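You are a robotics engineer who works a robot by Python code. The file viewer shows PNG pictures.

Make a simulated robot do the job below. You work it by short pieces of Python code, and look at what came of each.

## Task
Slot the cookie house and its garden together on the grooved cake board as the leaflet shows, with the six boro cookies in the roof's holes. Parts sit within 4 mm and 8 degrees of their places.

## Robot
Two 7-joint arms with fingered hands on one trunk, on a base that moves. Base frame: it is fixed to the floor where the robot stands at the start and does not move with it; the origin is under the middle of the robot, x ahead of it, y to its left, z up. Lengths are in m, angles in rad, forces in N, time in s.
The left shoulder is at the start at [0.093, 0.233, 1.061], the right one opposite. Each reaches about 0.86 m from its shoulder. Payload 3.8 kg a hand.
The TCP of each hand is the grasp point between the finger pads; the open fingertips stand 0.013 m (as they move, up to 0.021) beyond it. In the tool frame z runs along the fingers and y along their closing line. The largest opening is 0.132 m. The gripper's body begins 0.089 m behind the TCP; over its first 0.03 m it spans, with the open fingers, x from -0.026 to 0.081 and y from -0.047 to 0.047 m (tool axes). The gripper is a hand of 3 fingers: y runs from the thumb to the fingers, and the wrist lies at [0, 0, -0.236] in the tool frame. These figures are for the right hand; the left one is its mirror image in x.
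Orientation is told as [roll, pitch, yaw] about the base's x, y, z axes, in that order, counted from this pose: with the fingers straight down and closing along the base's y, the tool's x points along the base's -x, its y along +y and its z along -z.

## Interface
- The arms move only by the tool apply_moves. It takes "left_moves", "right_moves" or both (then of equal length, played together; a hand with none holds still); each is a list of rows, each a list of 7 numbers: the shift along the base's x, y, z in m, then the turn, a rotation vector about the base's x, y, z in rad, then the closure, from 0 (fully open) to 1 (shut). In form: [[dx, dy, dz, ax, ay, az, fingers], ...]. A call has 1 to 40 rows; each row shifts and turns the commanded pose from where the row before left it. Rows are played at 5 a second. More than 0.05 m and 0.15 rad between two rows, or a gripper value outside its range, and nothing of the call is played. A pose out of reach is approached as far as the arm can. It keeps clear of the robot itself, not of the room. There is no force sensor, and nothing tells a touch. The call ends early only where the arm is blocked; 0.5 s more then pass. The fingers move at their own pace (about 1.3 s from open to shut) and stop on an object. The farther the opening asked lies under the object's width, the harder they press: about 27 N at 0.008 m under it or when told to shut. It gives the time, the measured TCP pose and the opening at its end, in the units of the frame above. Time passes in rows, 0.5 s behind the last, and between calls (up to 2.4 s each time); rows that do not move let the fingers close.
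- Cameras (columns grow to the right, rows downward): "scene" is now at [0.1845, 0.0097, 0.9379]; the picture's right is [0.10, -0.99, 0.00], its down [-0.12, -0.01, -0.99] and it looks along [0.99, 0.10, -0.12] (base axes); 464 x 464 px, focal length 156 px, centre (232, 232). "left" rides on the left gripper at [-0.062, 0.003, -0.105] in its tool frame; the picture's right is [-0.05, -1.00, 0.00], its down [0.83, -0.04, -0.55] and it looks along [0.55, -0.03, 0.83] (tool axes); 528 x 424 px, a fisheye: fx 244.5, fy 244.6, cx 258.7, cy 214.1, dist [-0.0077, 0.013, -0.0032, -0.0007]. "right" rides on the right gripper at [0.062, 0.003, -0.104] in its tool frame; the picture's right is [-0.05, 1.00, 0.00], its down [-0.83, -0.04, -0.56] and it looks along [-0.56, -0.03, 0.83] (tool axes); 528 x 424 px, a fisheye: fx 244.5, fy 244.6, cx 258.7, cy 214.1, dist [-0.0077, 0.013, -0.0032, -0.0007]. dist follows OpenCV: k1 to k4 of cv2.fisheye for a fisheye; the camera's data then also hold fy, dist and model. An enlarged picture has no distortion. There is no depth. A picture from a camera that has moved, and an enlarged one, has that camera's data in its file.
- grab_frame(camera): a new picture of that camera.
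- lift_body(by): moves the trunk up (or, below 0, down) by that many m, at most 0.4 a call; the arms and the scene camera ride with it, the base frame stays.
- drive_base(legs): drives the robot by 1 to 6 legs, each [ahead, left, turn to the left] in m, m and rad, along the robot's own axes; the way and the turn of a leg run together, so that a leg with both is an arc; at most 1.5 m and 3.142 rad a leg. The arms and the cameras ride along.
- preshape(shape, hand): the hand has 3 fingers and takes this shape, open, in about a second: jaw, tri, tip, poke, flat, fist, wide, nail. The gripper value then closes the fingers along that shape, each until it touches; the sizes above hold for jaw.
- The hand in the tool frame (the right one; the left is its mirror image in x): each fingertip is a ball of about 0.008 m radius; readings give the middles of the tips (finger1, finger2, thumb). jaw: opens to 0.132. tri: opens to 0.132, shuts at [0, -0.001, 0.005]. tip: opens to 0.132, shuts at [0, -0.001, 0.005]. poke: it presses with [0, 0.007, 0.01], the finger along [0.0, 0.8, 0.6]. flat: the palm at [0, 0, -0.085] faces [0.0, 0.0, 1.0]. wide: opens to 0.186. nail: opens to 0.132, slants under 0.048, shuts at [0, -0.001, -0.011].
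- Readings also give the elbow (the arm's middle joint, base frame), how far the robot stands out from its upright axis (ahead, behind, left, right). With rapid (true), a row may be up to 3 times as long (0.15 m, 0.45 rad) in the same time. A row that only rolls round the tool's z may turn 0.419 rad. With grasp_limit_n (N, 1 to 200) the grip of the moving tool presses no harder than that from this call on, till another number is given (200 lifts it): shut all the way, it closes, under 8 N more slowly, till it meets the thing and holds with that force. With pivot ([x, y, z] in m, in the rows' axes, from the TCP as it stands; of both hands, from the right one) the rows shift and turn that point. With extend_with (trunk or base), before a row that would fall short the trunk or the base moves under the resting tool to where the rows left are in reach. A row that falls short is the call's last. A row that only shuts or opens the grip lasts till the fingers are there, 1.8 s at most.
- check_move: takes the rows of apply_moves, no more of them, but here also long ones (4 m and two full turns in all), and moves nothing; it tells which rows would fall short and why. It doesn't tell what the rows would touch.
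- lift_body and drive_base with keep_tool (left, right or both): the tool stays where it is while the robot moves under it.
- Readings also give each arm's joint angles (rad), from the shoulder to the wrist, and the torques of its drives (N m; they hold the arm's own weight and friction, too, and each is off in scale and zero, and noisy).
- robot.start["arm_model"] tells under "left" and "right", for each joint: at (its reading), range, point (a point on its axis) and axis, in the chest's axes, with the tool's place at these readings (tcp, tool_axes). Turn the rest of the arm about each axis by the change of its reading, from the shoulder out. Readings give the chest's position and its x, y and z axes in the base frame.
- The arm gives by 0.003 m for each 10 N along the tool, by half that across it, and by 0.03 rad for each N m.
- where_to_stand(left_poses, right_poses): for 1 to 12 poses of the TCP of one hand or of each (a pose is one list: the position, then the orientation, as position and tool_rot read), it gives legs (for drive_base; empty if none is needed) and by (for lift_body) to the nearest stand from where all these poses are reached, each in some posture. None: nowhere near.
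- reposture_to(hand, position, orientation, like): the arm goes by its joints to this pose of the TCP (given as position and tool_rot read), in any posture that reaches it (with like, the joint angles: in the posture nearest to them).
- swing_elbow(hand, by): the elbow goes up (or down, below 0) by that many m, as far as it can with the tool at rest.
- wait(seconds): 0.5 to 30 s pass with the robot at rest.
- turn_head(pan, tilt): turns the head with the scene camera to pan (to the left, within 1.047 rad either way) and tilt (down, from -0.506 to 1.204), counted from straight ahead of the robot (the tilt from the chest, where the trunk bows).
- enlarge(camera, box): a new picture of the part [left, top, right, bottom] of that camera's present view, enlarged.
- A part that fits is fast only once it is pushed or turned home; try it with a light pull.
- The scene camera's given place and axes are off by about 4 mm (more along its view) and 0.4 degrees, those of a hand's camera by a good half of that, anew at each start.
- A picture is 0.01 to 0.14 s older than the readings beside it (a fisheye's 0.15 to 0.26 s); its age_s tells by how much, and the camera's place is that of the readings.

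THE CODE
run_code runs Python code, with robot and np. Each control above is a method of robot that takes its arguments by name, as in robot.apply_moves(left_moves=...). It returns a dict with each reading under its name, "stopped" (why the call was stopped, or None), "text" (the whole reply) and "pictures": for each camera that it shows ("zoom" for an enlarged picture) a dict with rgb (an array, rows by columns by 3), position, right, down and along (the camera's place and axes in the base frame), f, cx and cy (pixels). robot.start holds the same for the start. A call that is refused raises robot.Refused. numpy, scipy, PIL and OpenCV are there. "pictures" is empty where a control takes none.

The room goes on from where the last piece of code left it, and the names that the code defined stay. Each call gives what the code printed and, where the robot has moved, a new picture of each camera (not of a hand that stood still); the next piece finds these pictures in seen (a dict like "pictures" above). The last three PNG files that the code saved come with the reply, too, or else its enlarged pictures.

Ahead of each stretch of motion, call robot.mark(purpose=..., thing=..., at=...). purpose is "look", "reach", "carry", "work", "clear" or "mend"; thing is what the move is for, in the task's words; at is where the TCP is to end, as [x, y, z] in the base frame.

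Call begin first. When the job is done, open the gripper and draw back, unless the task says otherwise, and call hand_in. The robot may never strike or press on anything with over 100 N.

Request:
begin()

```text
The code runs in /workdir/runs/start0.
time_s: 0.0
left_position: [0.5029, 0.0609, 1.0707]
left_tool_rot: [-0.001, 0.001, 0.0]
left_width: 0.1318
left_shape: jaw
left_fingertips: [[-0.0122, 0.0738, 0.0047], [0.0121, 0.0748, 0.005], [-0.0001, -0.075, 0.0038]]
left_joint angles: [2.321, 0.819, -1.03, 1.421, -1.288, 2.011, -0.337]
left_joint torques: [18.79, 4.48, 3.44, -2.24, 0.04, 0.15, -0.01]
left_elbow: [0.3877, 0.2999, 1.1713]
right_position: [0.3453, -0.2726, 1.0707]
right_tool_rot: [0.0, 0.0, 0.001]
right_width: 0.132
right_shape: jaw
right_fingertips: [[0.0119, 0.074, 0.0047], [-0.0117, 0.0734, 0.0048], [0.0006, -0.0748, 0.0039]]
right_joint angles: [0.545, 2.297, 0.543, 2.005, 2.424, -1.677, -0.74]
right_joint torques: [6.15, 7.56, 3.5, -3.98, -0.02, 0.07, 0.07]
right_elbow: [0.1365, -0.4747, 1.2527]
trunk travel left (down, up): [-0.35, 0.132]
robot x, y, heading: [-0.0039, 0.0014, 0.0]
stands out: [0.591, 0.28, 0.376, 0.554]
chest position: [0.0464, 0.0002, 1.0483]
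chest axes: [[0.874, 0.0, -0.4859], [0.0, 1.0, 0.0], [0.4859, 0.0, 0.874]]
head pan, tilt: [0.105, 0.12]
at 0 s; pictures: scene, right, left
```

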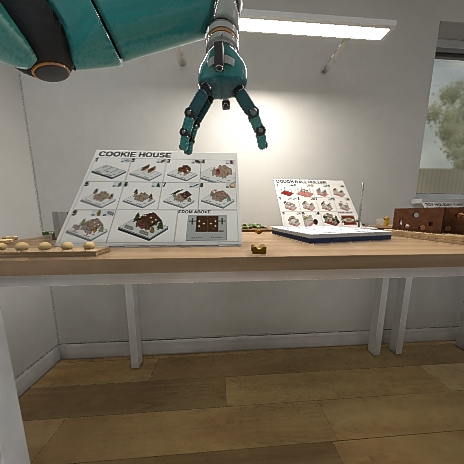

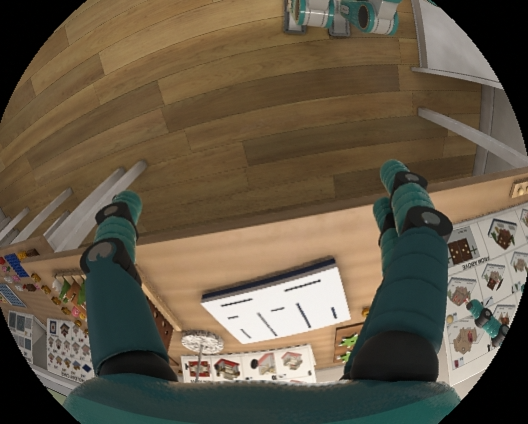

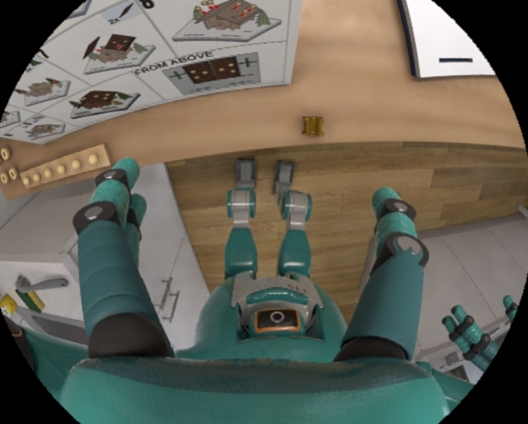

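```python
print(robot.start.keys())
print(robot.start['text'])
print({k:(v if k!='rgb' else v.shape) for k,v in robot.start['pictures']['scene'].items()})
r=robot.enlarge(camera='scene', box=[50,140,250,260])
print(r.keys(), r['text'])
r=robot.enlarge(camera='scene', box=[240,160,400,280])
r=robot.enlarge(camera='scene', box=[344,160,464,280])
```

```text
dict_keys(['stopped', 'text', 'time_s', 'left_position', 'left_tool_rot', 'left_width', 'left_shape', 'left_fingertips', 'left_joint angles', 'left_joint torques', 'left_elbow', 'right_position', 'right_tool_rot', 'right_width', 'right_shape', 'right_fingertips', 'right_joint angles', 'right_joint torques', 'right_elbow', 'trunk travel left (down, up)', 'robot x, y, heading', 'stands out', 'chest position', 'chest axes', 'head pan, tilt', 'pictures', 'arm_model'])
time_s: 0.0
left_position: [0.5029, 0.0609, 1.0707]
left_tool_rot: [-0.001, 0.001, 0.0]
left_width: 0.1318
left_shape: jaw
left_fingertips: [[-0.0122, 0.0738, 0.0047], [0.0121, 0.0748, 0.005], [-0.0001, -0.075, 0.0038]]
left_joint angles: [2.321, 0.819, -1.03, 1.421, -1.288, 2.011, -0.337]
left_joint torques: [18.79, 4.48, 3.44, -2.24, 0.04, 0.15, -0.01]
left_elbow: [0.3877, 0.2999, 1.1713]
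right_position: [0.3453, -0.2726, 1.0707]
right_tool_rot: [0.0, 0.0, 0.001]
right_width: 0.132
right_shape: jaw
right_fingertips: [[0.0119, 0.074, 0.0047], [-0.0117, 0.0734, 0.0048], [0.0006, -0.0748, 0.0039]]
right_joint angles: [0.545, 2.297, 0.543, 2.005, 2.424, -1.677, -0.74]
right_joint torques: [6.15, 7.56, 3.5, -3.98, -0.02, 0.07, 0.07]
right_elbow: [0.1365, -0.4747, 1.2527]
trunk travel left (down, up): [-0.35, 0.132]
robot x, y, heading: [-0.0039, 0.0014, 0.0]
stands out: [0.591, 0.28, 0.376, 0.554]
chest position: [0.0464, 0.0002, 1.0483]
chest axes: [[0.874, 0.0, -0.4859], [0.0, 1.0, 0.0], [0.4859, 0.0, 0.874]]
head pan, tilt: [0.105, 0.12]
{'position': array([0.1845, 0.0097, 0.9379]), 'right': array([ 0.1042, -0.9946,  0.    ]), 'down': array([-0.119 , -0.0125, -0.9928]), 'along': array([ 0.9874,  0.1034, -0.1196]), 'f': 155.5, 'cx': 232.0, 'cy': 232.0, 'age_s': 0.018, 'rgb': (464, 464, 3)}
dict_keys(['stopped', 'text', '2.32 times; it has an f, cx and cy of its own', 'pictures']) 2.32 times; it has an f, cx and cy of its own
at 0 s; pictures: 002_zoom.png, 003_zoom.png, 004_zoom.png
```

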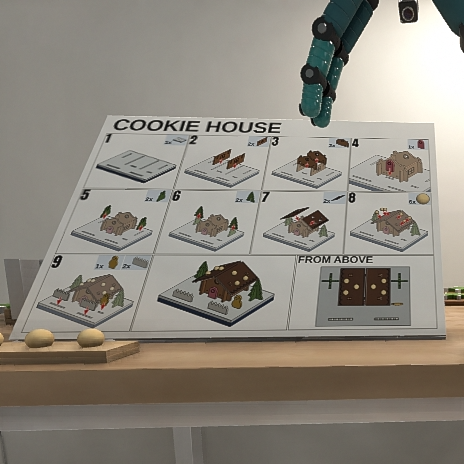

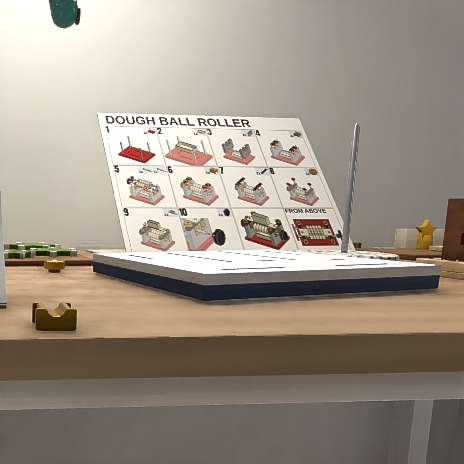

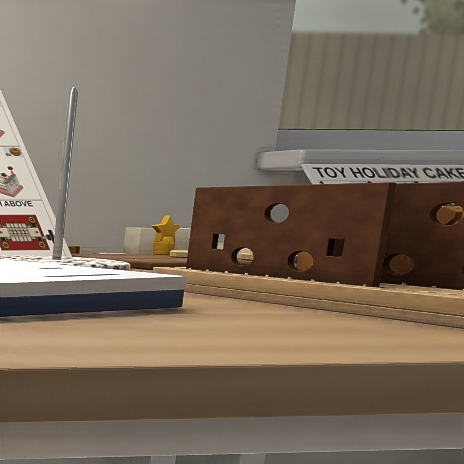

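```python
from PIL import Image
import cv2
def Z(cam,box):
    r=robot.enlarge(camera=cam, box=box)
    return r['pictures']['zoom']
def save(im,name,s=1):
    a=im['rgb'] if isinstance(im,dict) else im
    I=Image.fromarray(a.astype(np.uint8))
    if s!=1: I=I.resize((int(I.width*s),int(I.height*s)),Image.LANCZOS)
    I.save(name)
z1=Z('scene',[80,145,160,225]); z2=Z('scene',[160,145,240,225]); z3=Z('scene',[55,185,135,265]); z4=Z('scene',[110,185,190,265]); z5=Z('scene',[168,185,248,265])
save(z1,'a.png',2);save(z2,'b.png',2)
save(np.hstack([z3['rgb'][100:400],z4['rgb'][100:400],z5['rgb'][100:400]]),'c.png',1.4)
```

```text
at 0 s; pictures: a.png, b.png, c.png
```

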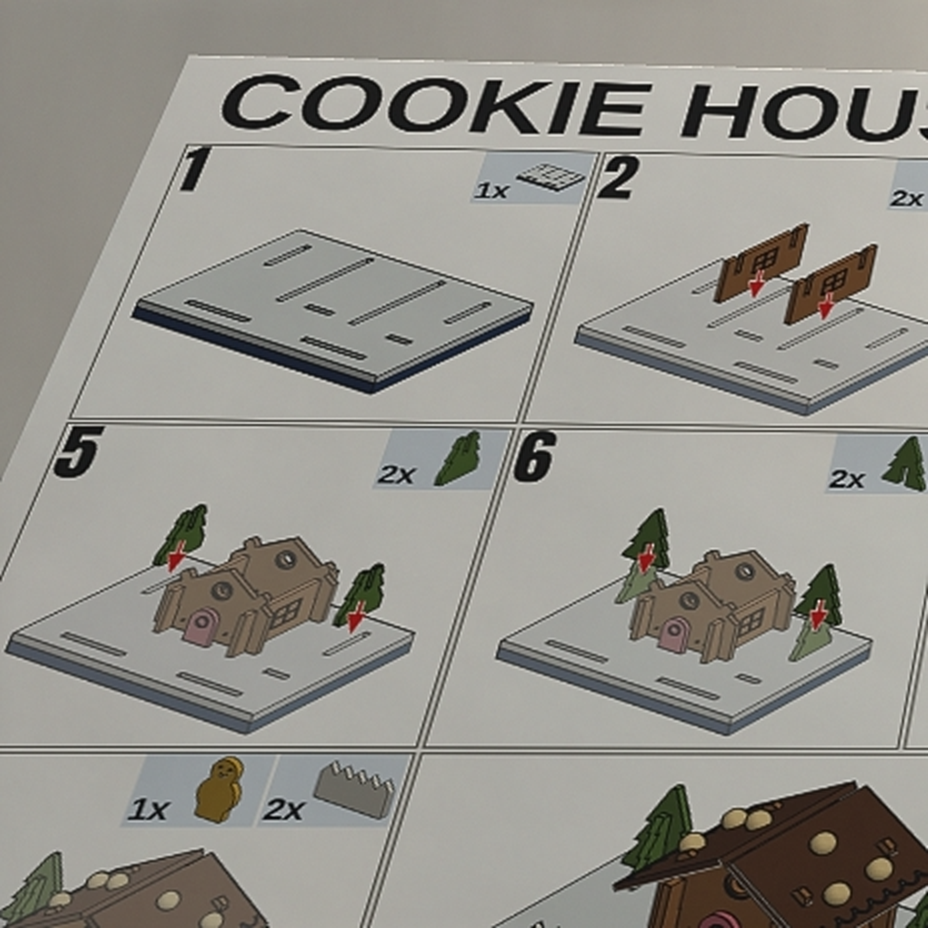

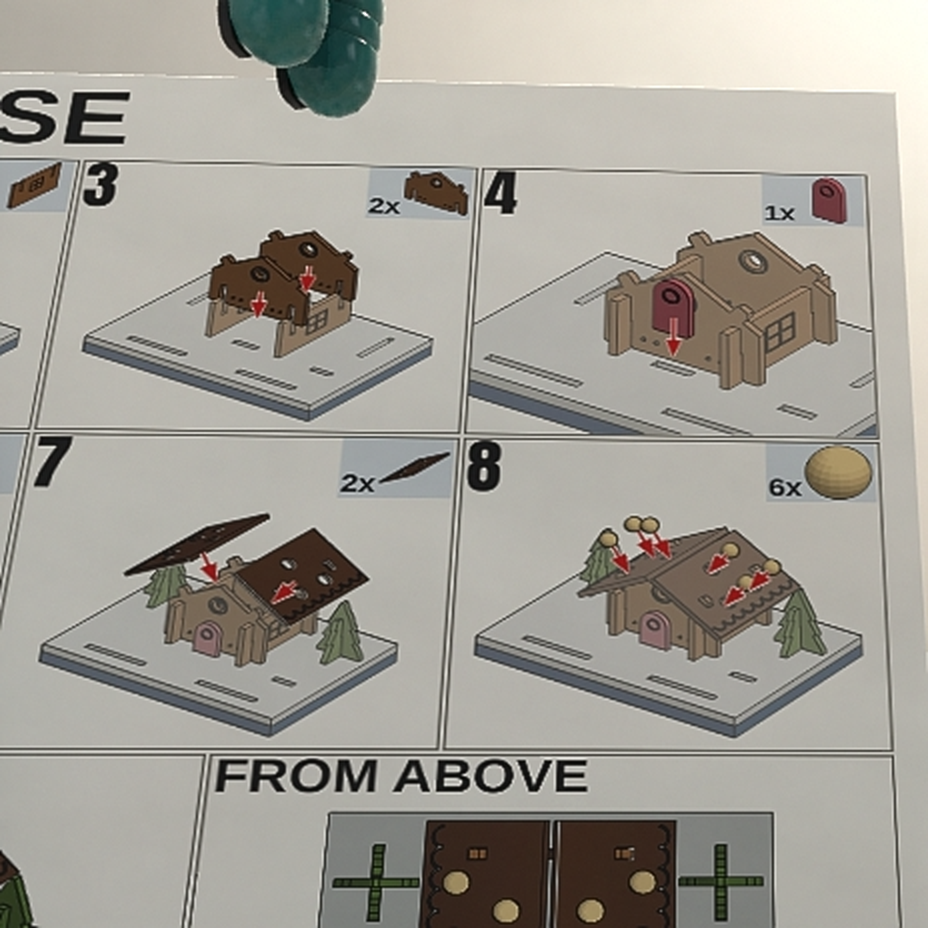

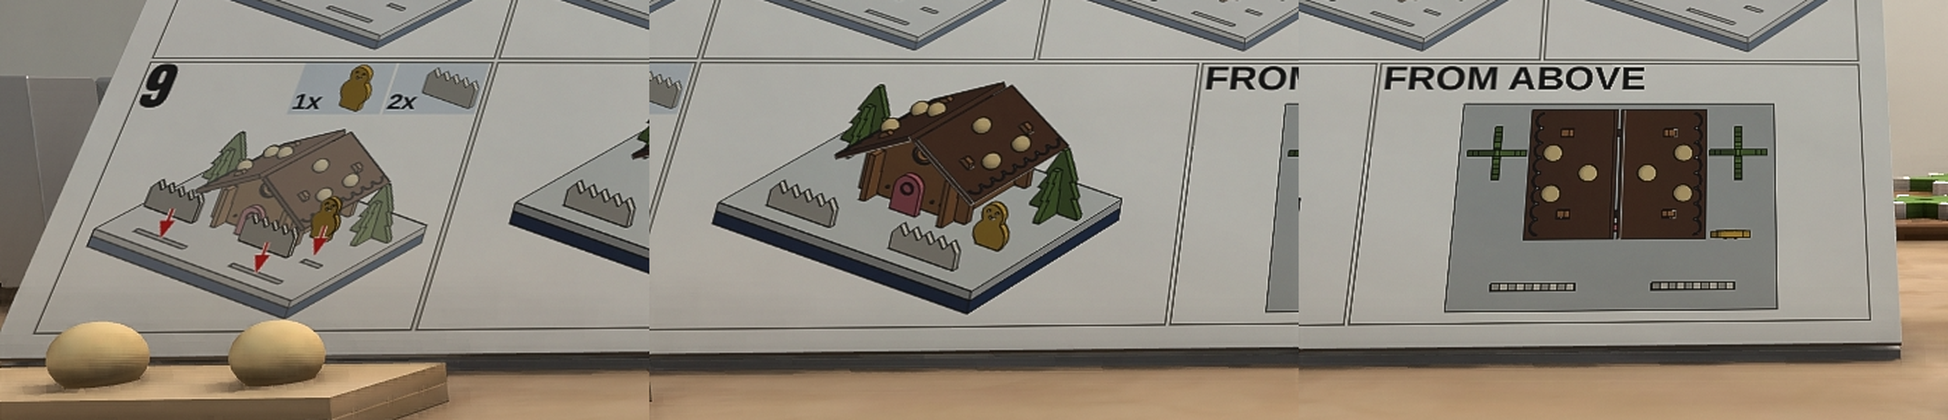

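```python
for c in ['left','right']:
    print({k:(v if k!='rgb' else v.shape) for k,v in robot.start['pictures'][c].items()})
z1=Z('right',[150,210,400,424]); z2=Z('right',[0,200,220,424]); z3=Z('left',[0,60,200,260])
save(z1,'a.png',2);save(z2,'b.png',2);save(z3,'c.png',2)
print({k:(v if k!='rgb' else v.shape) for k,v in z1.items()})
print(robot.start['arm_model'])
```

```text
{'position': array([0.5662, 0.0625, 1.1758]), 'right': array([ 5.190e-02, -9.986e-01,  7.000e-04]), 'down': array([-0.8307, -0.0427,  0.5551]), 'along': array([-0.5544, -0.0294, -0.8318]), 'f': 244.5, 'cx': 258.7, 'cy': 214.1, 'fy': 244.6, 'dist': array([-0.0077,  0.013 , -0.0032, -0.0007]), 'model': 'fisheye', 'age_s': 0.184, 'rgb': (424, 528, 3)}
{'position': array([ 0.2828, -0.2685,  1.1747]), 'right': array([ 0.0525,  0.9987, -0.0012]), 'down': array([ 0.8302, -0.0431,  0.5558]), 'along': array([ 0.555 , -0.0301, -0.8314]), 'f': 244.5, 'cx': 258.7, 'cy': 214.1, 'fy': 244.6, 'dist': array([-0.0077,  0.013 , -0.0032, -0.0007]), 'model': 'fisheye', 'age_s': 0.212, 'rgb': (424, 528, 3)}
{'position': array([ 0.2828, -0.2685,  1.1747]), 'right': array([ 0.0525,  0.9987, -0.0012]), 'down': array([ 0.8302, -0.0431,  0.5558]), 'along': array([ 0.555 , -0.0301, -0.8314]), 'f': 329.9, 'cx': 219.1, 'cy': 37.7, 'age_s': 0.212, 'rgb': (528, 528, 3)}
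{'left': {'at': [2.32129, 0.81838, -1.02992, 1.4214, -1.28735, 2.00992, -0.3365], 'range': [[-1.15192, 2.96706], [-0.40143, 2.56563], [-2.56563, 2.56563], [0.03491, 2.51327], [-2.86234, 2.86234], [-2.00713, 2.00713], [-3.00197, 3.00197]], 'point': [[0.02, 0.1739, 0.0], [0.0349, 0.2328, 0.0328], [0.0964, 0.2616, 0.1017], [0.2385, 0.3021, 0.2748], [0.2625, 0.2335, 0.3431], [0.2735, 0.0607, 0.4479], [0.3003, 0.0607, 0.3998]], 'axis': [[0.0, -0.9553, -0.2955], [-0.682, -0.2161, 0.6987], [-0.6353, -0.2984, -0.7123], [0.7712, -0.2934, -0.5649], [-0.0546, 0.8537, -0.5179], [0.8246, 0.331, 0.4588], [-0.4865, 0.0009, 0.8737]], 'slides': [False, False, False, False, False, False, False], 'tcp': [0.3885, 0.0605, 0.2414], 'tool_axes': [[-0.8737, -0.0009, -0.4865], [-0.0003, 1.0, -0.0012], [0.4865, -0.0009, -0.8737]]}, 'right': {'at': [0.54437, 2.29755, 0.54262, 2.00626, 2.42496, -1.67709, -0.74019], 'range': [[-1.15192, 2.96706], [-0.40143, 2.56563], [-2.56563, 2.56563], [0.03491, 2.51327], [-2.86234, 2.86234], [-2.00713, 2.00713], [-3.00197, 3.00197]], 'point': [[0.02, -0.1739, 0.0], [0.0306, -0.242, 0.0028], [0.0098, -0.316, 0.0616], [-0.0241, -0.4753, 0.2206], [0.0271, -0.4202, 0.2861], [0.1352, -0.2715, 0.3709], [0.1619, -0.2715, 0.3229]], 'axis': [[0.0, -0.9553, 0.2955], [-0.8554, -0.153, -0.4948], [-0.2144, -0.765, 0.6073], [-0.8455, 0.4567, 0.2768], [0.5339, 0.7344, 0.4191], [0.6453, -0.6741, 0.3593], [0.4866, 0.0002, -0.8736]], 'slides': [False, False, False, False, False, False, False], 'tcp': [0.2502, -0.2715, 0.1645], 'tool_axes': [[-0.8736, -0.0003, -0.4866], [-0.0004, 1.0, 0.0], [0.4866, 0.0002, -0.8736]]}}
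at 0 s; pictures: a.png, b.png, c.png
```

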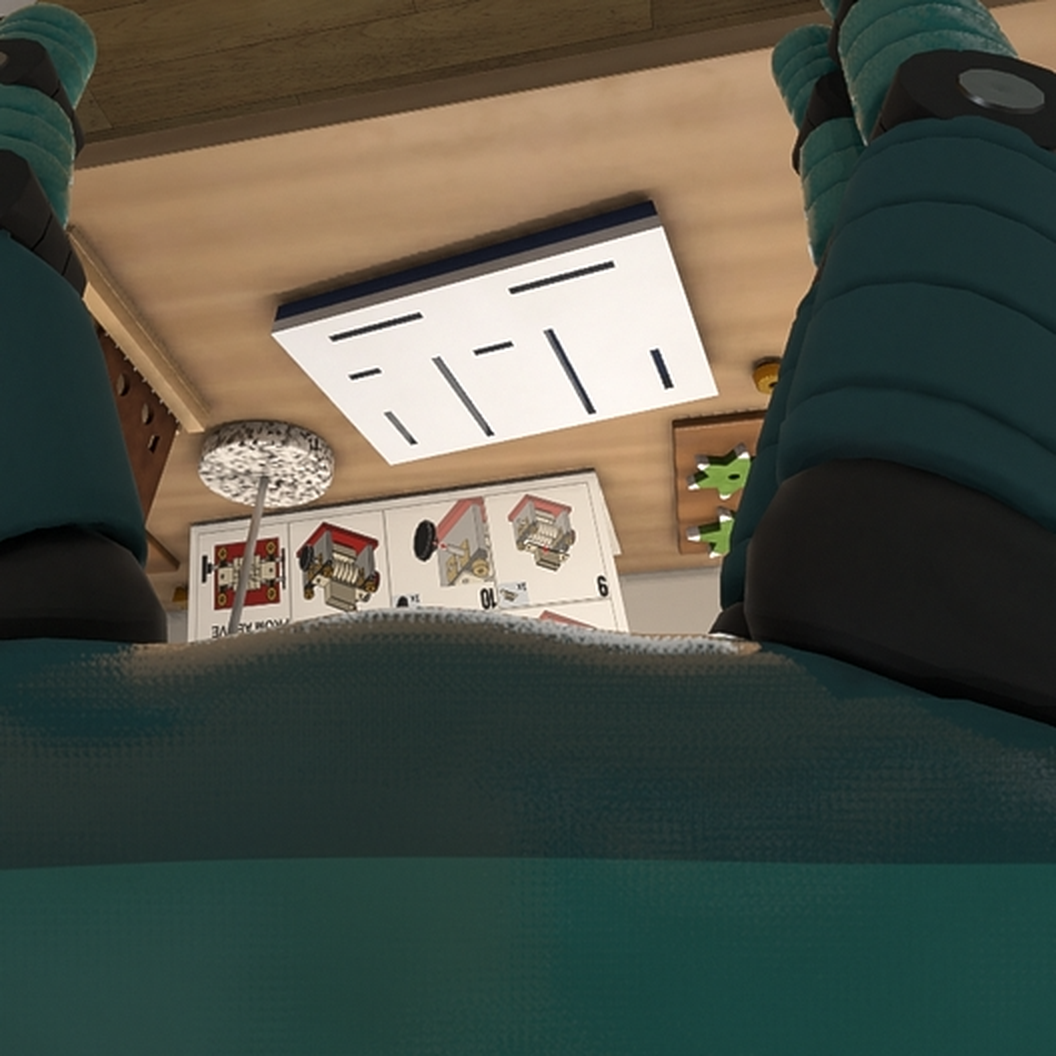

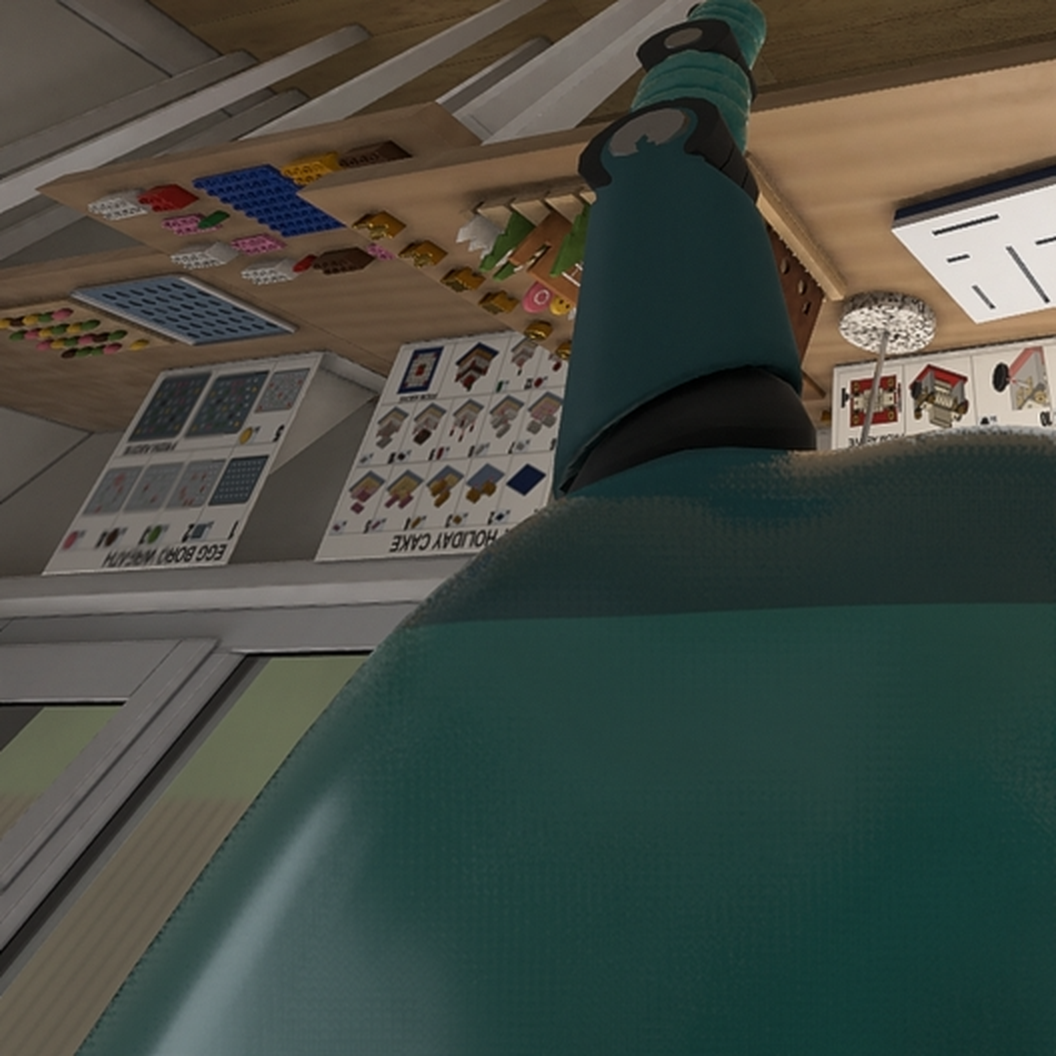

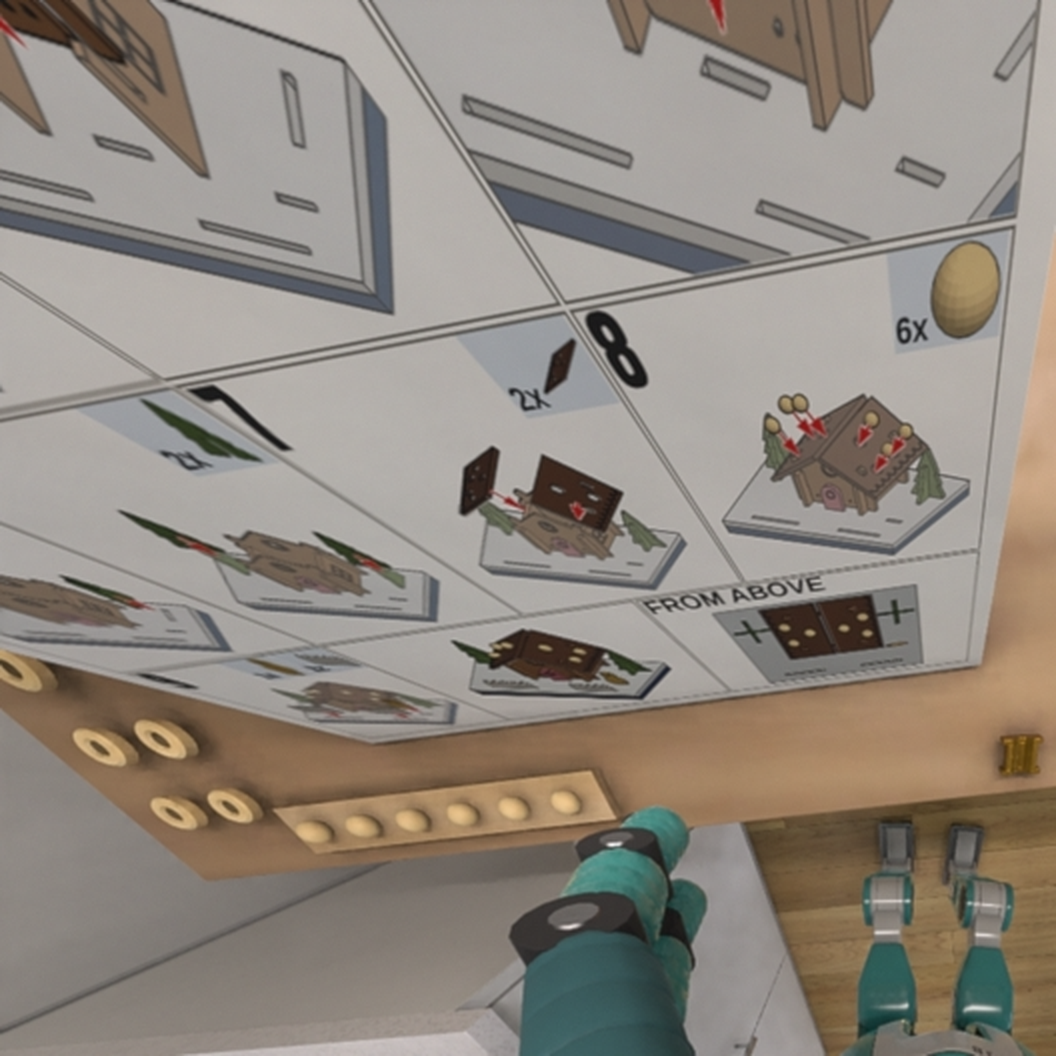

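```python
from scipy.spatial.transform import Rotation as Rot
np.set_printoptions(precision=4,suppress=True,linewidth=160)
def ray(p,u,v):
    x=(u-p['cx'])/p['f']; y=(v-p['cy'])/p.get('fy',p['f'])
    if p.get('model')=='fisheye':
        td=np.hypot(x,y); k=p['dist']; t=td
        for i in range(20):
            t=td/(1+k[0]*t**2+k[1]*t**4+k[2]*t**6+k[3]*t**8)
        s=np.sin(t)/max(td,1e-9); d=np.array([x*s,y*s,np.cos(t)])
    else: d=np.array([x,y,1.])
    w=d[0]*np.array(p['right'])+d[1]*np.array(p['down'])+d[2]*np.array(p['along'])
    return np.array(p['position']),w/np.linalg.norm(w)
def proj(p,X):
    X=np.atleast_2d(X)-p['position']; c=np.stack([X@p['right'],X@p['down'],X@p['along']],1)
    if p.get('model')=='fisheye':
        r=np.hypot(c[:,0],c[:,1]); t=np.arctan2(r,c[:,2]); k=p['dist']
        td=t*(1+k[0]*t**2+k[1]*t**4+k[2]*t**6+k[3]*t**8)
        return np.stack([p['cx']+p['f']*td*c[:,0]/r,p['cy']+p['fy']*td*c[:,1]/r],1)
    return np.stack([p['cx']+p['f']*c[:,0]/c[:,2],p['cy']+p['f']*c[:,1]/c[:,2]],1)
def onz(p,u,v,z):
    o,d=ray(p,u,v); return o+d*(z-o[2])/d[2]
def onplane(p,u,v,P,n):
    o,d=ray(p,u,v); return o+d*np.dot(np.array(P)-o,n)/np.dot(d,n)
def tri(*obs):
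    A=np.zeros((3,3));b=np.zeros(3);rs=[]
    for p,u,v in obs:
        o,d=ray(p,u,v); M=np.eye(3)-np.outer(d,d); A+=M;b+=M@o; rs.append((o,M))
    X=np.linalg.solve(A,b); return X,[round(float(np.linalg.norm(M@(X-o))),4) for o,M in rs]
zr0=z1
zs0=Z('scene',[240,160,400,280])
print('corner FL top',tri((zr0,662/2,226/2),(zs0,204,277)))
print('corner FR top',tri((zr0,272/2,333/2),(zs0,441,265)))
print('corner BL top',tri((zr0,717/2,395/2),(zs0,92,253)))
print('corner FL bot',tri((zr0,654/2,201/2),(zs0,204,301)))
S0=robot.start['pictures']
robot.mark(purpose='look',thing='cookie house parts and cake board',at=[0.345,-0.273,1.2])
r=robot.lift_body(by=0.13); print(r['text'])
r=robot.turn_head(pan=-0.7,tilt=0.6); print(r['text'])
```

```text
corner FL top (array([ 0.5962, -0.1467,  0.8829]), [0.002, 0.002])
corner FR top (array([ 0.6865, -0.4096,  0.8862]), [0.0023, 0.0023])
corner BL top (array([ 0.785 , -0.0786,  0.8857]), [0.0006, 0.0006])
corner FL bot (array([ 0.5944, -0.1468,  0.8622]), [0.0026, 0.0026])
time_s: 2.2
left_position: [0.5048, 0.0608, 1.1969]
left_tool_rot: [-0.002, 0.004, 0.003]
left_width: 0.1318
left_shape: jaw
left_fingertips: [[-0.0122, 0.0738, 0.0047], [0.0121, 0.0748, 0.005], [-0.0001, -0.075, 0.0038]]
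left_joint angles: [1.972, 0.632, -1.087, 1.105, -1.372, 1.957, -0.593]
left_joint torques: [20.55, 6.58, 3.18, -1.18, 0.13, 0.2, 0.0]
left_elbow: [0.3266, 0.2703, 1.317]
right_position: [0.3471, -0.271, 1.2006]
right_tool_rot: [0.0, 0.002, -0.001]
right_width: 0.132
right_shape: jaw
right_fingertips: [[0.0119, 0.074, 0.0047], [-0.0117, 0.0734, 0.0048], [0.0006, -0.0748, 0.0039]]
right_joint angles: [-0.157, 2.494, 0.641, 1.805, 2.464, -1.508, -0.967]
right_joint torques: [8.71, 4.35, 3.9, -3.77, -0.13, -0.04, 0.15]
right_elbow: [0.0922, -0.4268, 1.4308]
trunk travel left (down, up): [-0.48, 0.002]
robot x, y, heading: [-0.0038, 0.0014, 0.0]
stands out: [0.594, 0.28, 0.345, 0.505]
chest position: [-0.0134, -0.0001, 1.1819]
chest axes: [[0.9911, 0.0001, -0.1333], [-0.0001, 1.0, 0.0], [0.1333, 0.0, 0.9911]]
head pan, tilt: [0.105, 0.12]
time_s: 3.7
left_position: [0.5042, 0.0606, 1.2011]
left_tool_rot: [-0.003, -0.002, 0.0]
left_width: 0.1318
left_shape: jaw
left_fingertips: [[-0.0122, 0.0738, 0.0047], [0.0121, 0.0748, 0.005], [-0.0001, -0.075, 0.0038]]
left_joint angles: [1.974, 0.634, -1.087, 1.107, -1.372, 1.957, -0.592]
left_joint torques: [20.59, 6.66, 3.1, -1.44, 0.03, 0.16, -0.03]
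left_elbow: [0.3241, 0.2701, 1.32]
right_position: [0.3447, -0.271, 1.2013]
right_tool_rot: [0.0, -0.004, 0.0]
right_width: 0.132
right_shape: jaw
right_fingertips: [[0.0119, 0.074, 0.0047], [-0.0117, 0.0734, 0.0048], [0.0006, -0.0748, 0.0039]]
right_joint angles: [-0.154, 2.491, 0.641, 1.808, 2.463, -1.508, -0.965]
right_joint torques: [8.92, 4.43, 3.5, -3.9, -0.03, 0.03, 0.13]
right_elbow: [0.0863, -0.426, 1.4332]
trunk travel left (down, up): [-0.48, 0.002]
robot x, y, heading: [-0.0039, 0.0014, 0.0]
stands out: [0.591, 0.28, 0.346, 0.505]
chest position: [-0.0158, 0.0005, 1.1834]
chest axes: [[0.9914, 0.0, -0.1308], [0.0, 1.0, 0.0], [0.1308, 0.0, 0.9914]]
head pan, tilt: [-0.7, 0.599]
at 4 s; pictures: scene, right, left, 013_zoom.png
```

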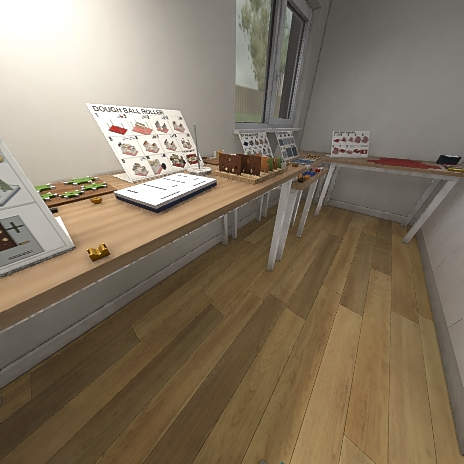

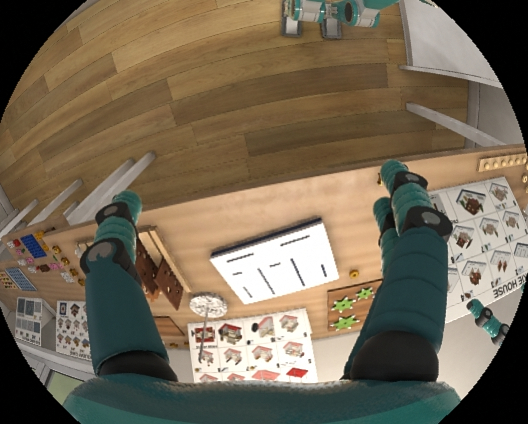

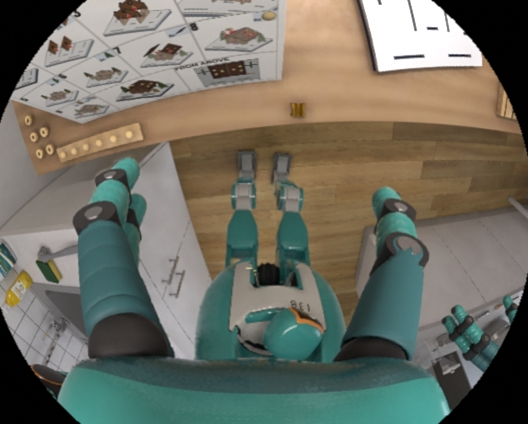

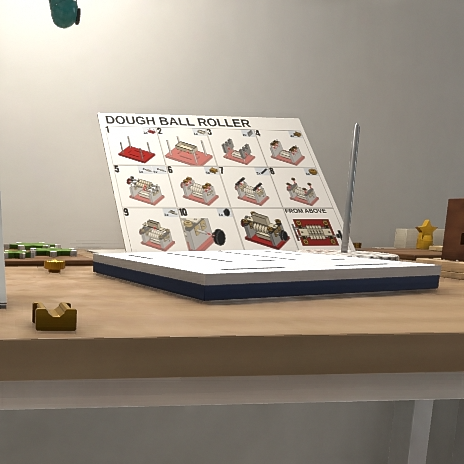

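```python
S1=seen
print({k:(v if k!='rgb' else v.shape) for k,v in seen['scene'].items()})
zs1=Z('scene',[208,130,288,210]); zs2=Z('scene',[110,135,225,250]); zr1=Z('right',[40,190,240,370])
save(zs1,'a.png',2);save(zs2,'b.png',2);save(zr1,'c.png',2)
```

```text
{'position': array([ 0.1767, -0.0576,  1.0583]), 'right': array([-0.6436, -0.7654,  0.    ]), 'down': array([-0.4316,  0.3628, -0.8259]), 'along': array([ 0.6321, -0.5315, -0.5638]), 'f': 155.5, 'cx': 232.0, 'cy': 232.0, 'age_s': 0.031, 'rgb': (464, 464, 3)}
at 4 s; pictures: a.png, b.png, c.png
```

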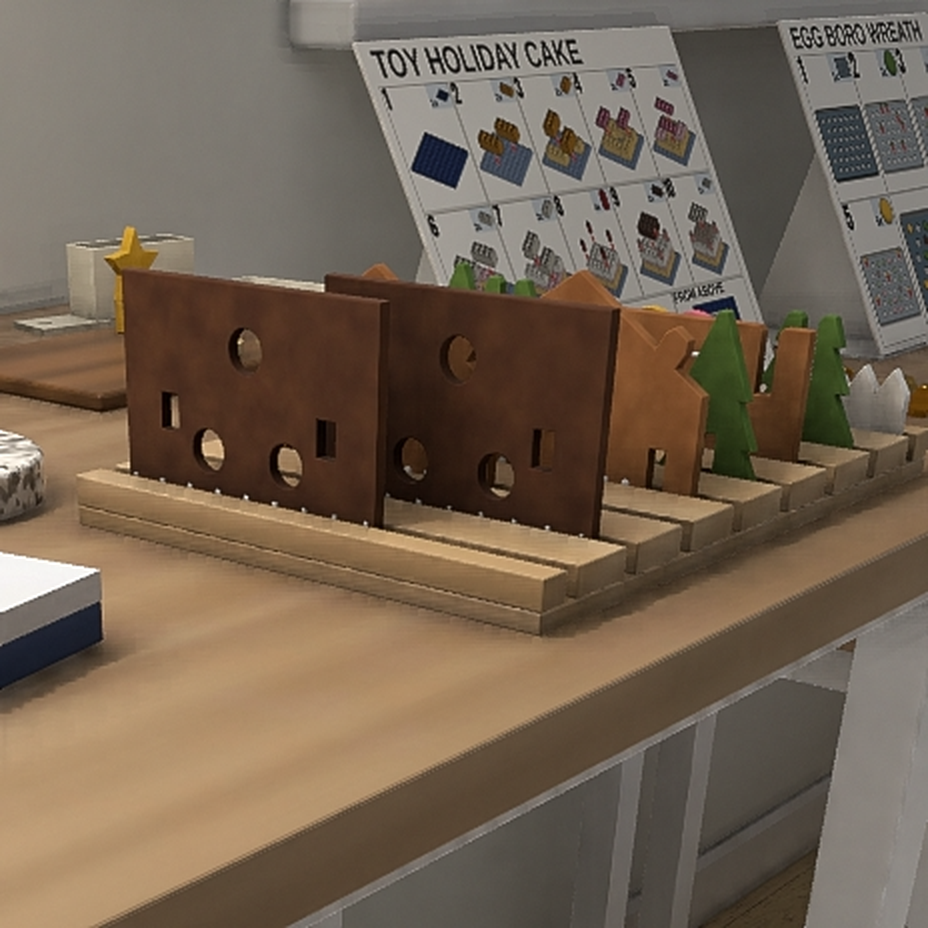

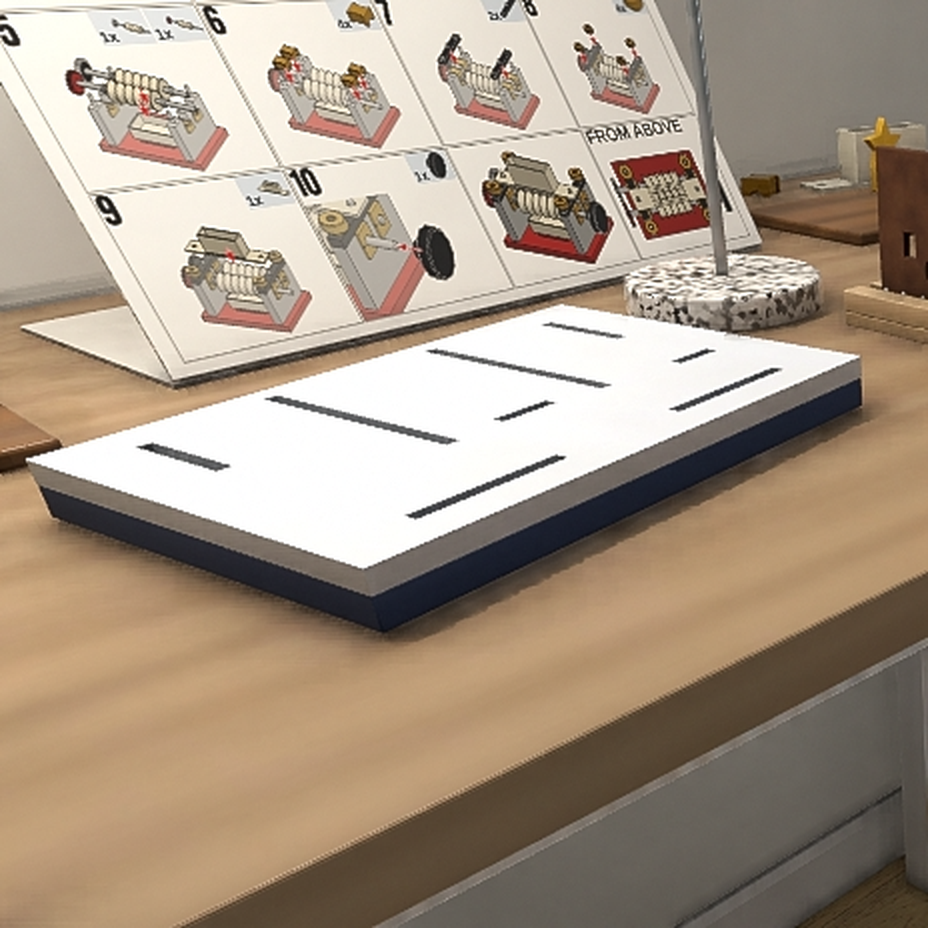

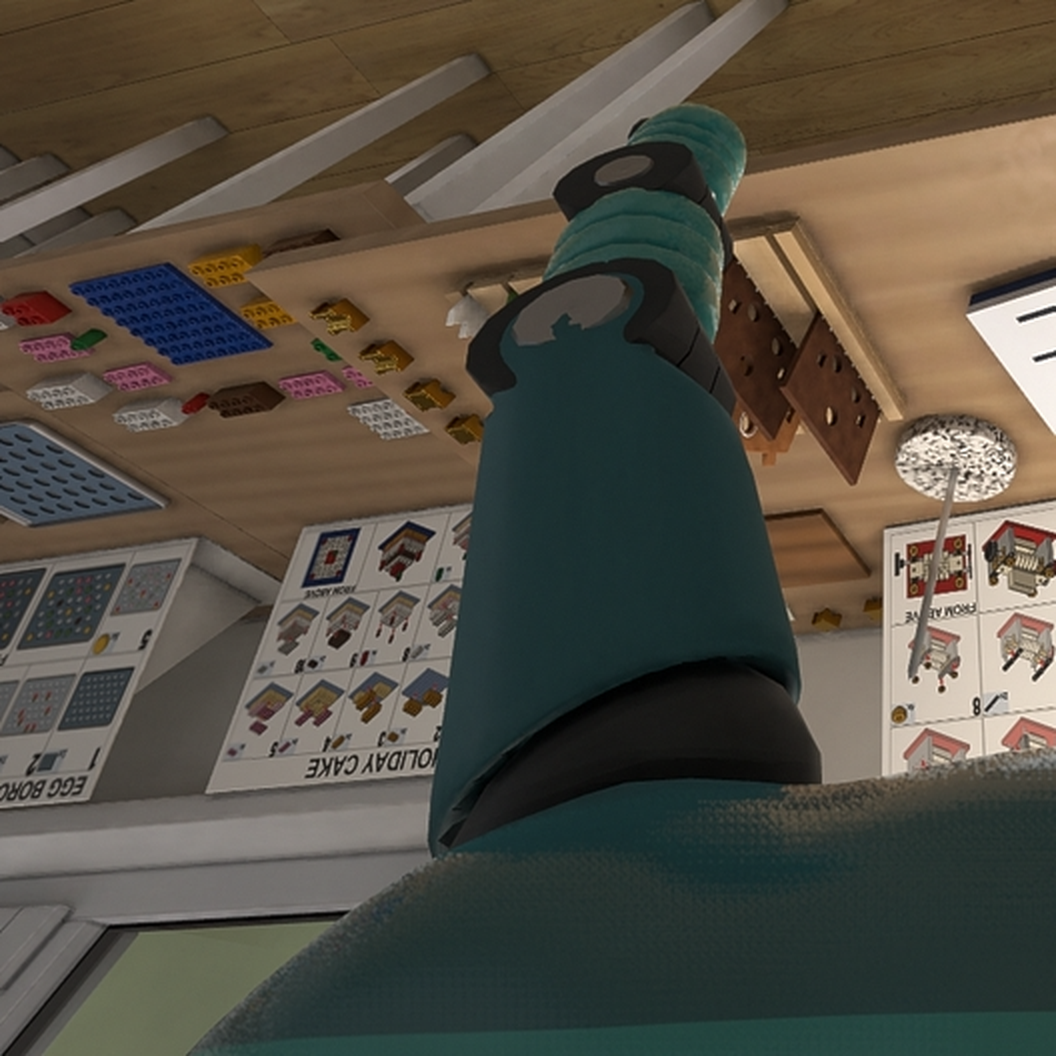

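```python
print('FL',tri((zr0,662/2,226/2),(zs0,204,277),(zs2,368/2,568/2)))
print('FR',tri((zr0,272/2,333/2),(zs0,441,265),(zs2,860/2,355/2)))
print('BL',tri((zr0,717/2,395/2),(zs0,92,253),(zs2,25/2,458/2)))
print('BR',tri((zr0,391/2,464/2),(zs2,560/2,305/2)))
print('FLbot',tri((zr0,654/2,201/2),(zs0,204,301),(zs2,384/2,631/2)))
zt=0.862
print('rack near corner',onz(zs1,541/2,633/2,zt),onz(zs1,80/2,526/2,zt),onz(zs1,925/2,470/2,zt))
print('rack',onz(zr1,797/2,216/2,zt),onz(zr1,905/2,412/2,zt),onz(zr1,447/2,290/2,zt))
print('edge',onz(zs1,105/2,926/2,zt),onz(zs1,926/2,535/2,zt),onz(zs2,170/2,926/2,zt),onz(S1['right'],440,155,zt),onz(S1['right'],200,199,zt))
print('cookies',[onz(S1['left'],u,v,0.88) for u,v in [(129,134),(63,154)]])
print('leaflet',[onz(S1['left'],u,v,zt) for u,v in [(282,79),(70,125)]])
print('gold',onz(S1['left'],297,109,zt+0.01))
print('rod base',onz(zs2,722/2,275/2,zt+0.02), tri((zs2,722/2,275/2),(zr1,953/2,468/2)), tri((zs0,357,123),(zr1,912/2,678/2)))
print('roof top corners',tri((zs1,124/2,270/2),(zr1,853/2,484/2)),tri((zs1,380/2,303/2),(zr1,779/2,385/2)))
print('dough leaflet',onz(zs2,172/2,386/2,zt),onz(zs2,762/2,245/2,zt))
```

```text
FL (array([ 0.5963, -0.1469,  0.8836]), [0.0017, 0.0025, 0.0012])
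FR (array([ 0.6868, -0.4093,  0.8866]), [0.0018, 0.0029, 0.0012])
BL (array([ 0.7854, -0.0782,  0.8857]), [0.0003, 0.001, 0.0008])
BR (array([ 0.8776, -0.3413,  0.8862]), [0.0003, 0.0003])
FLbot (array([ 0.5947, -0.1464,  0.8623]), [0.0022, 0.003, 0.0008])
rack near corner [ 0.5984 -0.5319  0.862 ] [ 0.819  -0.4903  0.862 ] [ 0.65   -0.8431  0.862 ]
rack [ 0.6015 -0.5314  0.862 ] [ 0.8435 -0.4979  0.862 ] [ 0.6637 -0.8532  0.862 ]
edge [ 0.5092 -0.2819  0.862 ] [ 0.5856 -0.7462  0.862 ] [ 0.4752 -0.0556  0.862 ] [0.4388 0.1415 0.862 ] [ 0.5352 -0.4068  0.862 ]
cookies [array([0.4551, 0.3069, 0.88  ]), array([0.4234, 0.5002, 0.88  ])]
leaflet [array([0.5536, 0.0223, 0.862 ]), array([0.4845, 0.4746, 0.862 ])]
gold [ 0.5026 -0.0073  0.872 ]
rod base [ 0.8996 -0.4556  0.882 ] (array([ 0.9083, -0.4593,  0.8805]), [0.0011, 0.0011]) (array([ 0.9012, -0.4574,  1.0662]), [0.0035, 0.0035])
roof top corners (array([ 0.8144, -0.5137,  0.9563]), [0.0011, 0.0011]) (array([ 0.6894, -0.5362,  0.9558]), [0.0006, 0.0006])
dough leaflet [ 0.9455 -0.1553  0.862 ] [ 1.0478 -0.5734  0.862 ]
at 4 s; pictures: none, as the robot has not moved
```

```python
AM=robot.start['arm_model']
def fk(hand,q,chest=None):
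    m=AM[hand]; R=np.eye(3); t=np.zeros(3); pts=[]
    for i in range(7):
        a=np.array(m['axis'][i]);a=a/np.linalg.norm(a);p=np.array(m['point'][i])
        pts.append(R@p+t)
        Ri=Rot.from_rotvec(a*(q[i]-m['at'][i])).as_matrix()
        t=R@(p-Ri@p)+t; R=R@Ri
    P=R@np.array(m['tcp'])+t; Rt=R@np.array(m['tool_axes']).T; pts=np.array(pts)
    if chest is not None:
        c,A=chest; P=c+A@P; Rt=A@Rt; pts=c+pts@A.T
    return P,Rt,pts
def chest_of(r): return np.array(r['chest position']),np.array(r['chest axes']).T
R0=np.diag([-1.,1,-1])
def rpy2R(rpy): return Rot.from_euler('xyz',rpy).as_matrix()@R0
def R2rpy(R): return Rot.from_matrix(R@R0.T).as_euler('xyz')
P,Rt,pts=fk('right',r['right_joint angles'],chest_of(r)); print(P,r['right_position'],R2rpy(Rt),pts,r['right_elbow'])
P,Rt,pts=fk('right',[0,0,0,0.035,0,0,0]);print(P,pts)
poses=[[0.62+0.05,-0.58,0.94,0,0,0.16],[0.83,-0.80,0.93,0,0,0.16],[0.69,-0.84,0.91,0,0,0.16],[0.75,-0.13,0.93,0,0,0.333],[0.75,-0.13,0.93,0,0,1.9],[0.82,-0.33,0.93,0,0,1.9],[0.79,-0.23,0.95,0,0,1.9],[0.64,-0.2,0.91,0,0,1.9],[0.75,-0.13,1.05,0,0,1.9]]
w=robot.where_to_stand(right_poses=poses); print(w['text'])
w=robot.where_to_stand(left_poses=[[0.455,0.307,0.88,0,0,0],[0.423,0.5,0.88,0,0,0],[0.77,-0.28,0.96,0,0,0]]); print(w['text'])
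```

```text
[ 0.3457 -0.2707  1.2022] [0.3447, -0.271, 1.2013] [-0.0005 -0.0028  0.    ] [[ 0.004  -0.1734  1.1808]
 [ 0.001  -0.2423  1.1814]
 [ 0.0195 -0.3011  1.256 ]
 [ 0.089  -0.4254  1.4336]
 [ 0.1789 -0.3856  1.4508]
 [ 0.345  -0.2706  1.4385]
 [ 0.3451 -0.2706  1.3836]] [0.0863, -0.426, 1.4332]
[ 0.0385 -0.2429 -0.8572] [[ 0.02   -0.1739  0.    ]
 [ 0.02   -0.2429 -0.    ]
 [ 0.02   -0.2429 -0.0968]
 [ 0.0495 -0.2429 -0.3225]
 [ 0.0233 -0.2429 -0.4187]
 [ 0.0304 -0.2429 -0.6211]
 [ 0.0322 -0.2428 -0.676 ]]
legs: [[0.375, -0.225, 0.0], [0.0, 0.0, 0.262]]
by: 0.0
legs: [[0.3, -0.225, 0.0]]
by: -0.1
at 4 s; pictures: scene
```

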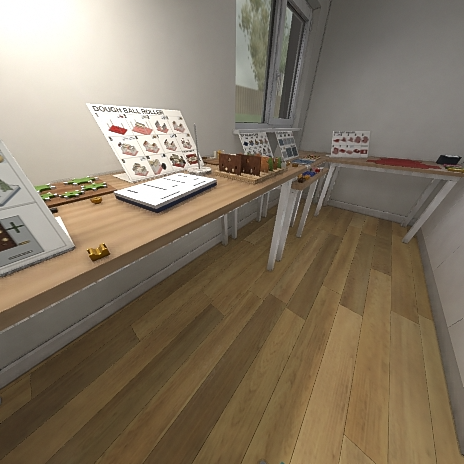

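```python
from scipy.optimize import least_squares
def Rz(a): return Rot.from_rotvec([0,0,a]).as_matrix()
def Rv(v): return Rot.from_rotvec(v).as_matrix()
def ik(hand,P,R,chest,q0,w=0.01):
    lo,hi=np.array(AM[hand]['range']).T
    mid=(lo+hi)/2
    def f(q):
        p,Rt,_=fk(hand,q,chest)
        return np.r_[(p-P)*10,Rot.from_matrix(Rt@R.T).as_rotvec(),w*((q-mid)/(hi-lo)*2)**3]
    s=least_squares(f,np.clip(q0,lo+1e-3,hi-1e-3),bounds=(lo,hi))
    e=f(s.x); return s.x,np.linalg.norm(e[:3])/10,np.linalg.norm(e[3:6]),np.min(np.minimum(s.x-lo,hi-s.x))
c1,A1=chest_of(r); c1=c1-np.array([-0.0039,0.0014,0])
def chest_at(x,y,h): return np.array([x,y,0])+Rz(h)@c1,Rz(h)@A1
tests={'right':poses+[[0.78,-0.12,0.94,0,0,-1.24],[0.79,-0.23,0.95,0,0,-1.24],[0.64,-0.2,0.91,0,0,-1.24]],'left':[[0.455,0.307,0.88,0,0,0],[0.423,0.5,0.88,0,0,0],[0.77,-0.28,0.96,0,0,0],[0.74,-0.19,0.96,0,0,0]]}
for b in [(0.318,-0.333,0.2),(0.32,-0.28,0.2)]:
    ch=chest_at(*b); print(b)
    for h in tests:
        for p in tests[h]:
            q,e,er,m=ik(h,np.array(p[:3]),rpy2R(p[3:]),ch,r[h+'_joint angles'])
            sh=fk(h,q,ch)[2]
            print(h,p,np.round(q,2),round(e,4),round(er,3),round(m,2),'reach',round(np.linalg.norm(sh[5]-sh[1]),3))
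```

```text
(0.318, -0.333, 0.2)
right [0.67, -0.58, 0.94, 0, 0, 0.16] [-0.69  2.28  0.59  2.3   1.79 -0.94 -0.6 ] 0.0 0.0 0.21 reach 0.308
right [0.83, -0.8, 0.93, 0, 0, 0.16] [-1.03  2.33  0.51  1.33  2.33 -1.   -1.7 ] 0.0 0.0 0.12 reach 0.525
right [0.69, -0.84, 0.91, 0, 0, 0.16] [ 0.84  2.08 -1.3   1.9   1.9  -0.95 -1.54] 0.0 0.0 0.49 reach 0.409
right [0.75, -0.13, 0.93, 0, 0, 0.333] [-1.15  2.57  1.19  2.18  1.31 -0.21 -0.06] 0.1796 0.866 0.0 reach 0.34
right [0.75, -0.13, 0.93, 0, 0, 1.9] [-1.15  2.57  1.19  2.18  1.31 -0.21 -1.63] 0.1796 0.866 0.0 reach 0.34
right [0.82, -0.33, 0.93, 0, 0, 1.9] [-1.15  2.57  1.09  1.97  1.66 -0.43 -2.14] 0.0569 0.583 0.0 reach 0.392
right [0.79, -0.23, 0.95, 0, 0, 1.9] [-1.15  2.57  1.17  2.08  1.53 -0.31 -1.91] 0.1016 0.756 0.0 reach 0.366
right [0.64, -0.2, 0.91, 0, 0, 1.9] [-1.15  2.57  1.14  2.34  1.29 -0.27 -1.55] 0.1242 0.746 0.0 reach 0.296
right [0.75, -0.13, 1.05, 0, 0, 1.9] [-1.15  2.57  1.4   2.13  1.58 -0.3  -1.8 ] 0.1274 0.944 0.0 reach 0.353
right [0.78, -0.12, 0.94, 0, 0, -1.24] [-1.15  2.57  1.2   2.14  1.32 -0.2   1.48] 0.1885 0.892 0.0 reach 0.351
right [0.79, -0.23, 0.95, 0, 0, -1.24] [-1.15  2.57  1.17  2.08  1.53 -0.31  1.23] 0.1017 0.757 0.0 reach 0.366
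right [0.64, -0.2, 0.91, 0, 0, -1.24] [-1.15  2.57  1.14  2.34  1.29 -0.27  1.59] 0.1242 0.746 0.0 reach 0.296
left [0.455, 0.307, 0.88, 0, 0, 0] [ 0.48  2.03 -1.07  1.77 -1.16  0.86 -1.91] 0.0 0.0 0.54 reach 0.439
left [0.423, 0.5, 0.88, 0, 0, 0] [ 0.58  1.56 -0.89  0.58 -1.17  1.34 -2.64] 0.0 0.0 0.36 reach 0.611
left [0.77, -0.28, 0.96, 0, 0, 0] [ 1.9   0.48 -1.62  1.45 -1.29  1.3  -0.48] 0.0 0.0 0.71 reach 0.503
left [0.74, -0.19, 0.96, 0, 0, 0] [ 1.84  0.77 -1.61  1.73 -1.36  1.29 -0.48] 0.0 0.0 0.72 reach 0.448
(0.32, -0.28, 0.2)
right [0.67, -0.58, 0.94, 0, 0, 0.16] [-0.46  2.09  0.34  2.3   1.76 -1.03 -0.75] 0.0 0.0 0.22 reach 0.309
right [0.83, -0.8, 0.93, 0, 0, 0.16] [ 0.93  1.68 -1.05  1.33  1.8  -1.34 -1.64] 0.0 0.0 0.67 reach 0.524
right [0.69, -0.84, 0.91, 0, 0, 0.16] [ 0.87  2.08 -1.4   1.74  2.   -0.95 -1.76] 0.0 0.0 0.49 reach 0.445
right [0.75, -0.13, 0.93, 0, 0, 0.333] [-1.15  2.57  1.16  2.17  1.39 -0.25 -0.16] 0.1376 0.801 0.0 reach 0.343
right [0.75, -0.13, 0.93, 0, 0, 1.9] [-1.15  2.57  1.16  2.17  1.38 -0.25 -1.73] 0.1376 0.801 0.0 reach 0.343
right [0.82, -0.33, 0.93, 0, 0, 1.9] [-1.15  2.57  1.08  1.92  1.76 -0.58 -2.26] 0.0329 0.442 0.0 reach 0.404
right [0.79, -0.23, 0.95, 0, 0, 1.9] [-1.15  2.57  1.16  2.05  1.62 -0.41 -2.03] 0.0664 0.649 0.0 reach 0.373
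right [0.64, -0.2, 0.91, 0, 0, 1.9] [-1.15  2.57  1.11  2.35  1.36 -0.34 -1.63] 0.0859 0.655 0.0 reach 0.296
right [0.75, -0.13, 1.05, 0, 0, 1.9] [-1.15  2.57  1.41  2.11  1.67 -0.41 -1.9 ] 0.0861 0.847 0.0 reach 0.359
right [0.78, -0.12, 0.94, 0, 0, -1.24] [-1.15  2.57  1.18  2.12  1.4  -0.24  1.38] 0.1461 0.831 0.0 reach 0.354
right [0.79, -0.23, 0.95, 0, 0, -1.24] [-1.15  2.57  1.16  2.05  1.62 -0.41  1.11] 0.0664 0.65 0.0 reach 0.373
right [0.64, -0.2, 0.91, 0, 0, -1.24] [-1.15  2.57  1.11  2.35  1.36 -0.34  1.51] 0.0859 0.656 0.0 reach 0.296
left [0.455, 0.307, 0.88, 0, 0, 0] [ 0.52  2.08 -1.09  1.98 -1.28  0.8  -1.7 ] 0.0 0.0 0.49 reach 0.39
left [0.423, 0.5, 0.88, 0, 0, 0] [ 0.01  1.73 -0.42  1.07 -1.15  1.19 -2.38] 0.0 0.0 0.63 reach 0.564
left [0.77, -0.28, 0.96, 0, 0, 0] [ 1.93  0.34 -1.61  1.34 -1.27  1.3  -0.44] 0.0 0.0 0.7 reach 0.523
left [0.74, -0.19, 0.96, 0, 0, 0] [ 1.88  0.63 -1.61  1.67 -1.34  1.28 -0.41] 0.0 0.0 0.73 reach 0.46
at 4 s; pictures: none, as the robot has not moved
```

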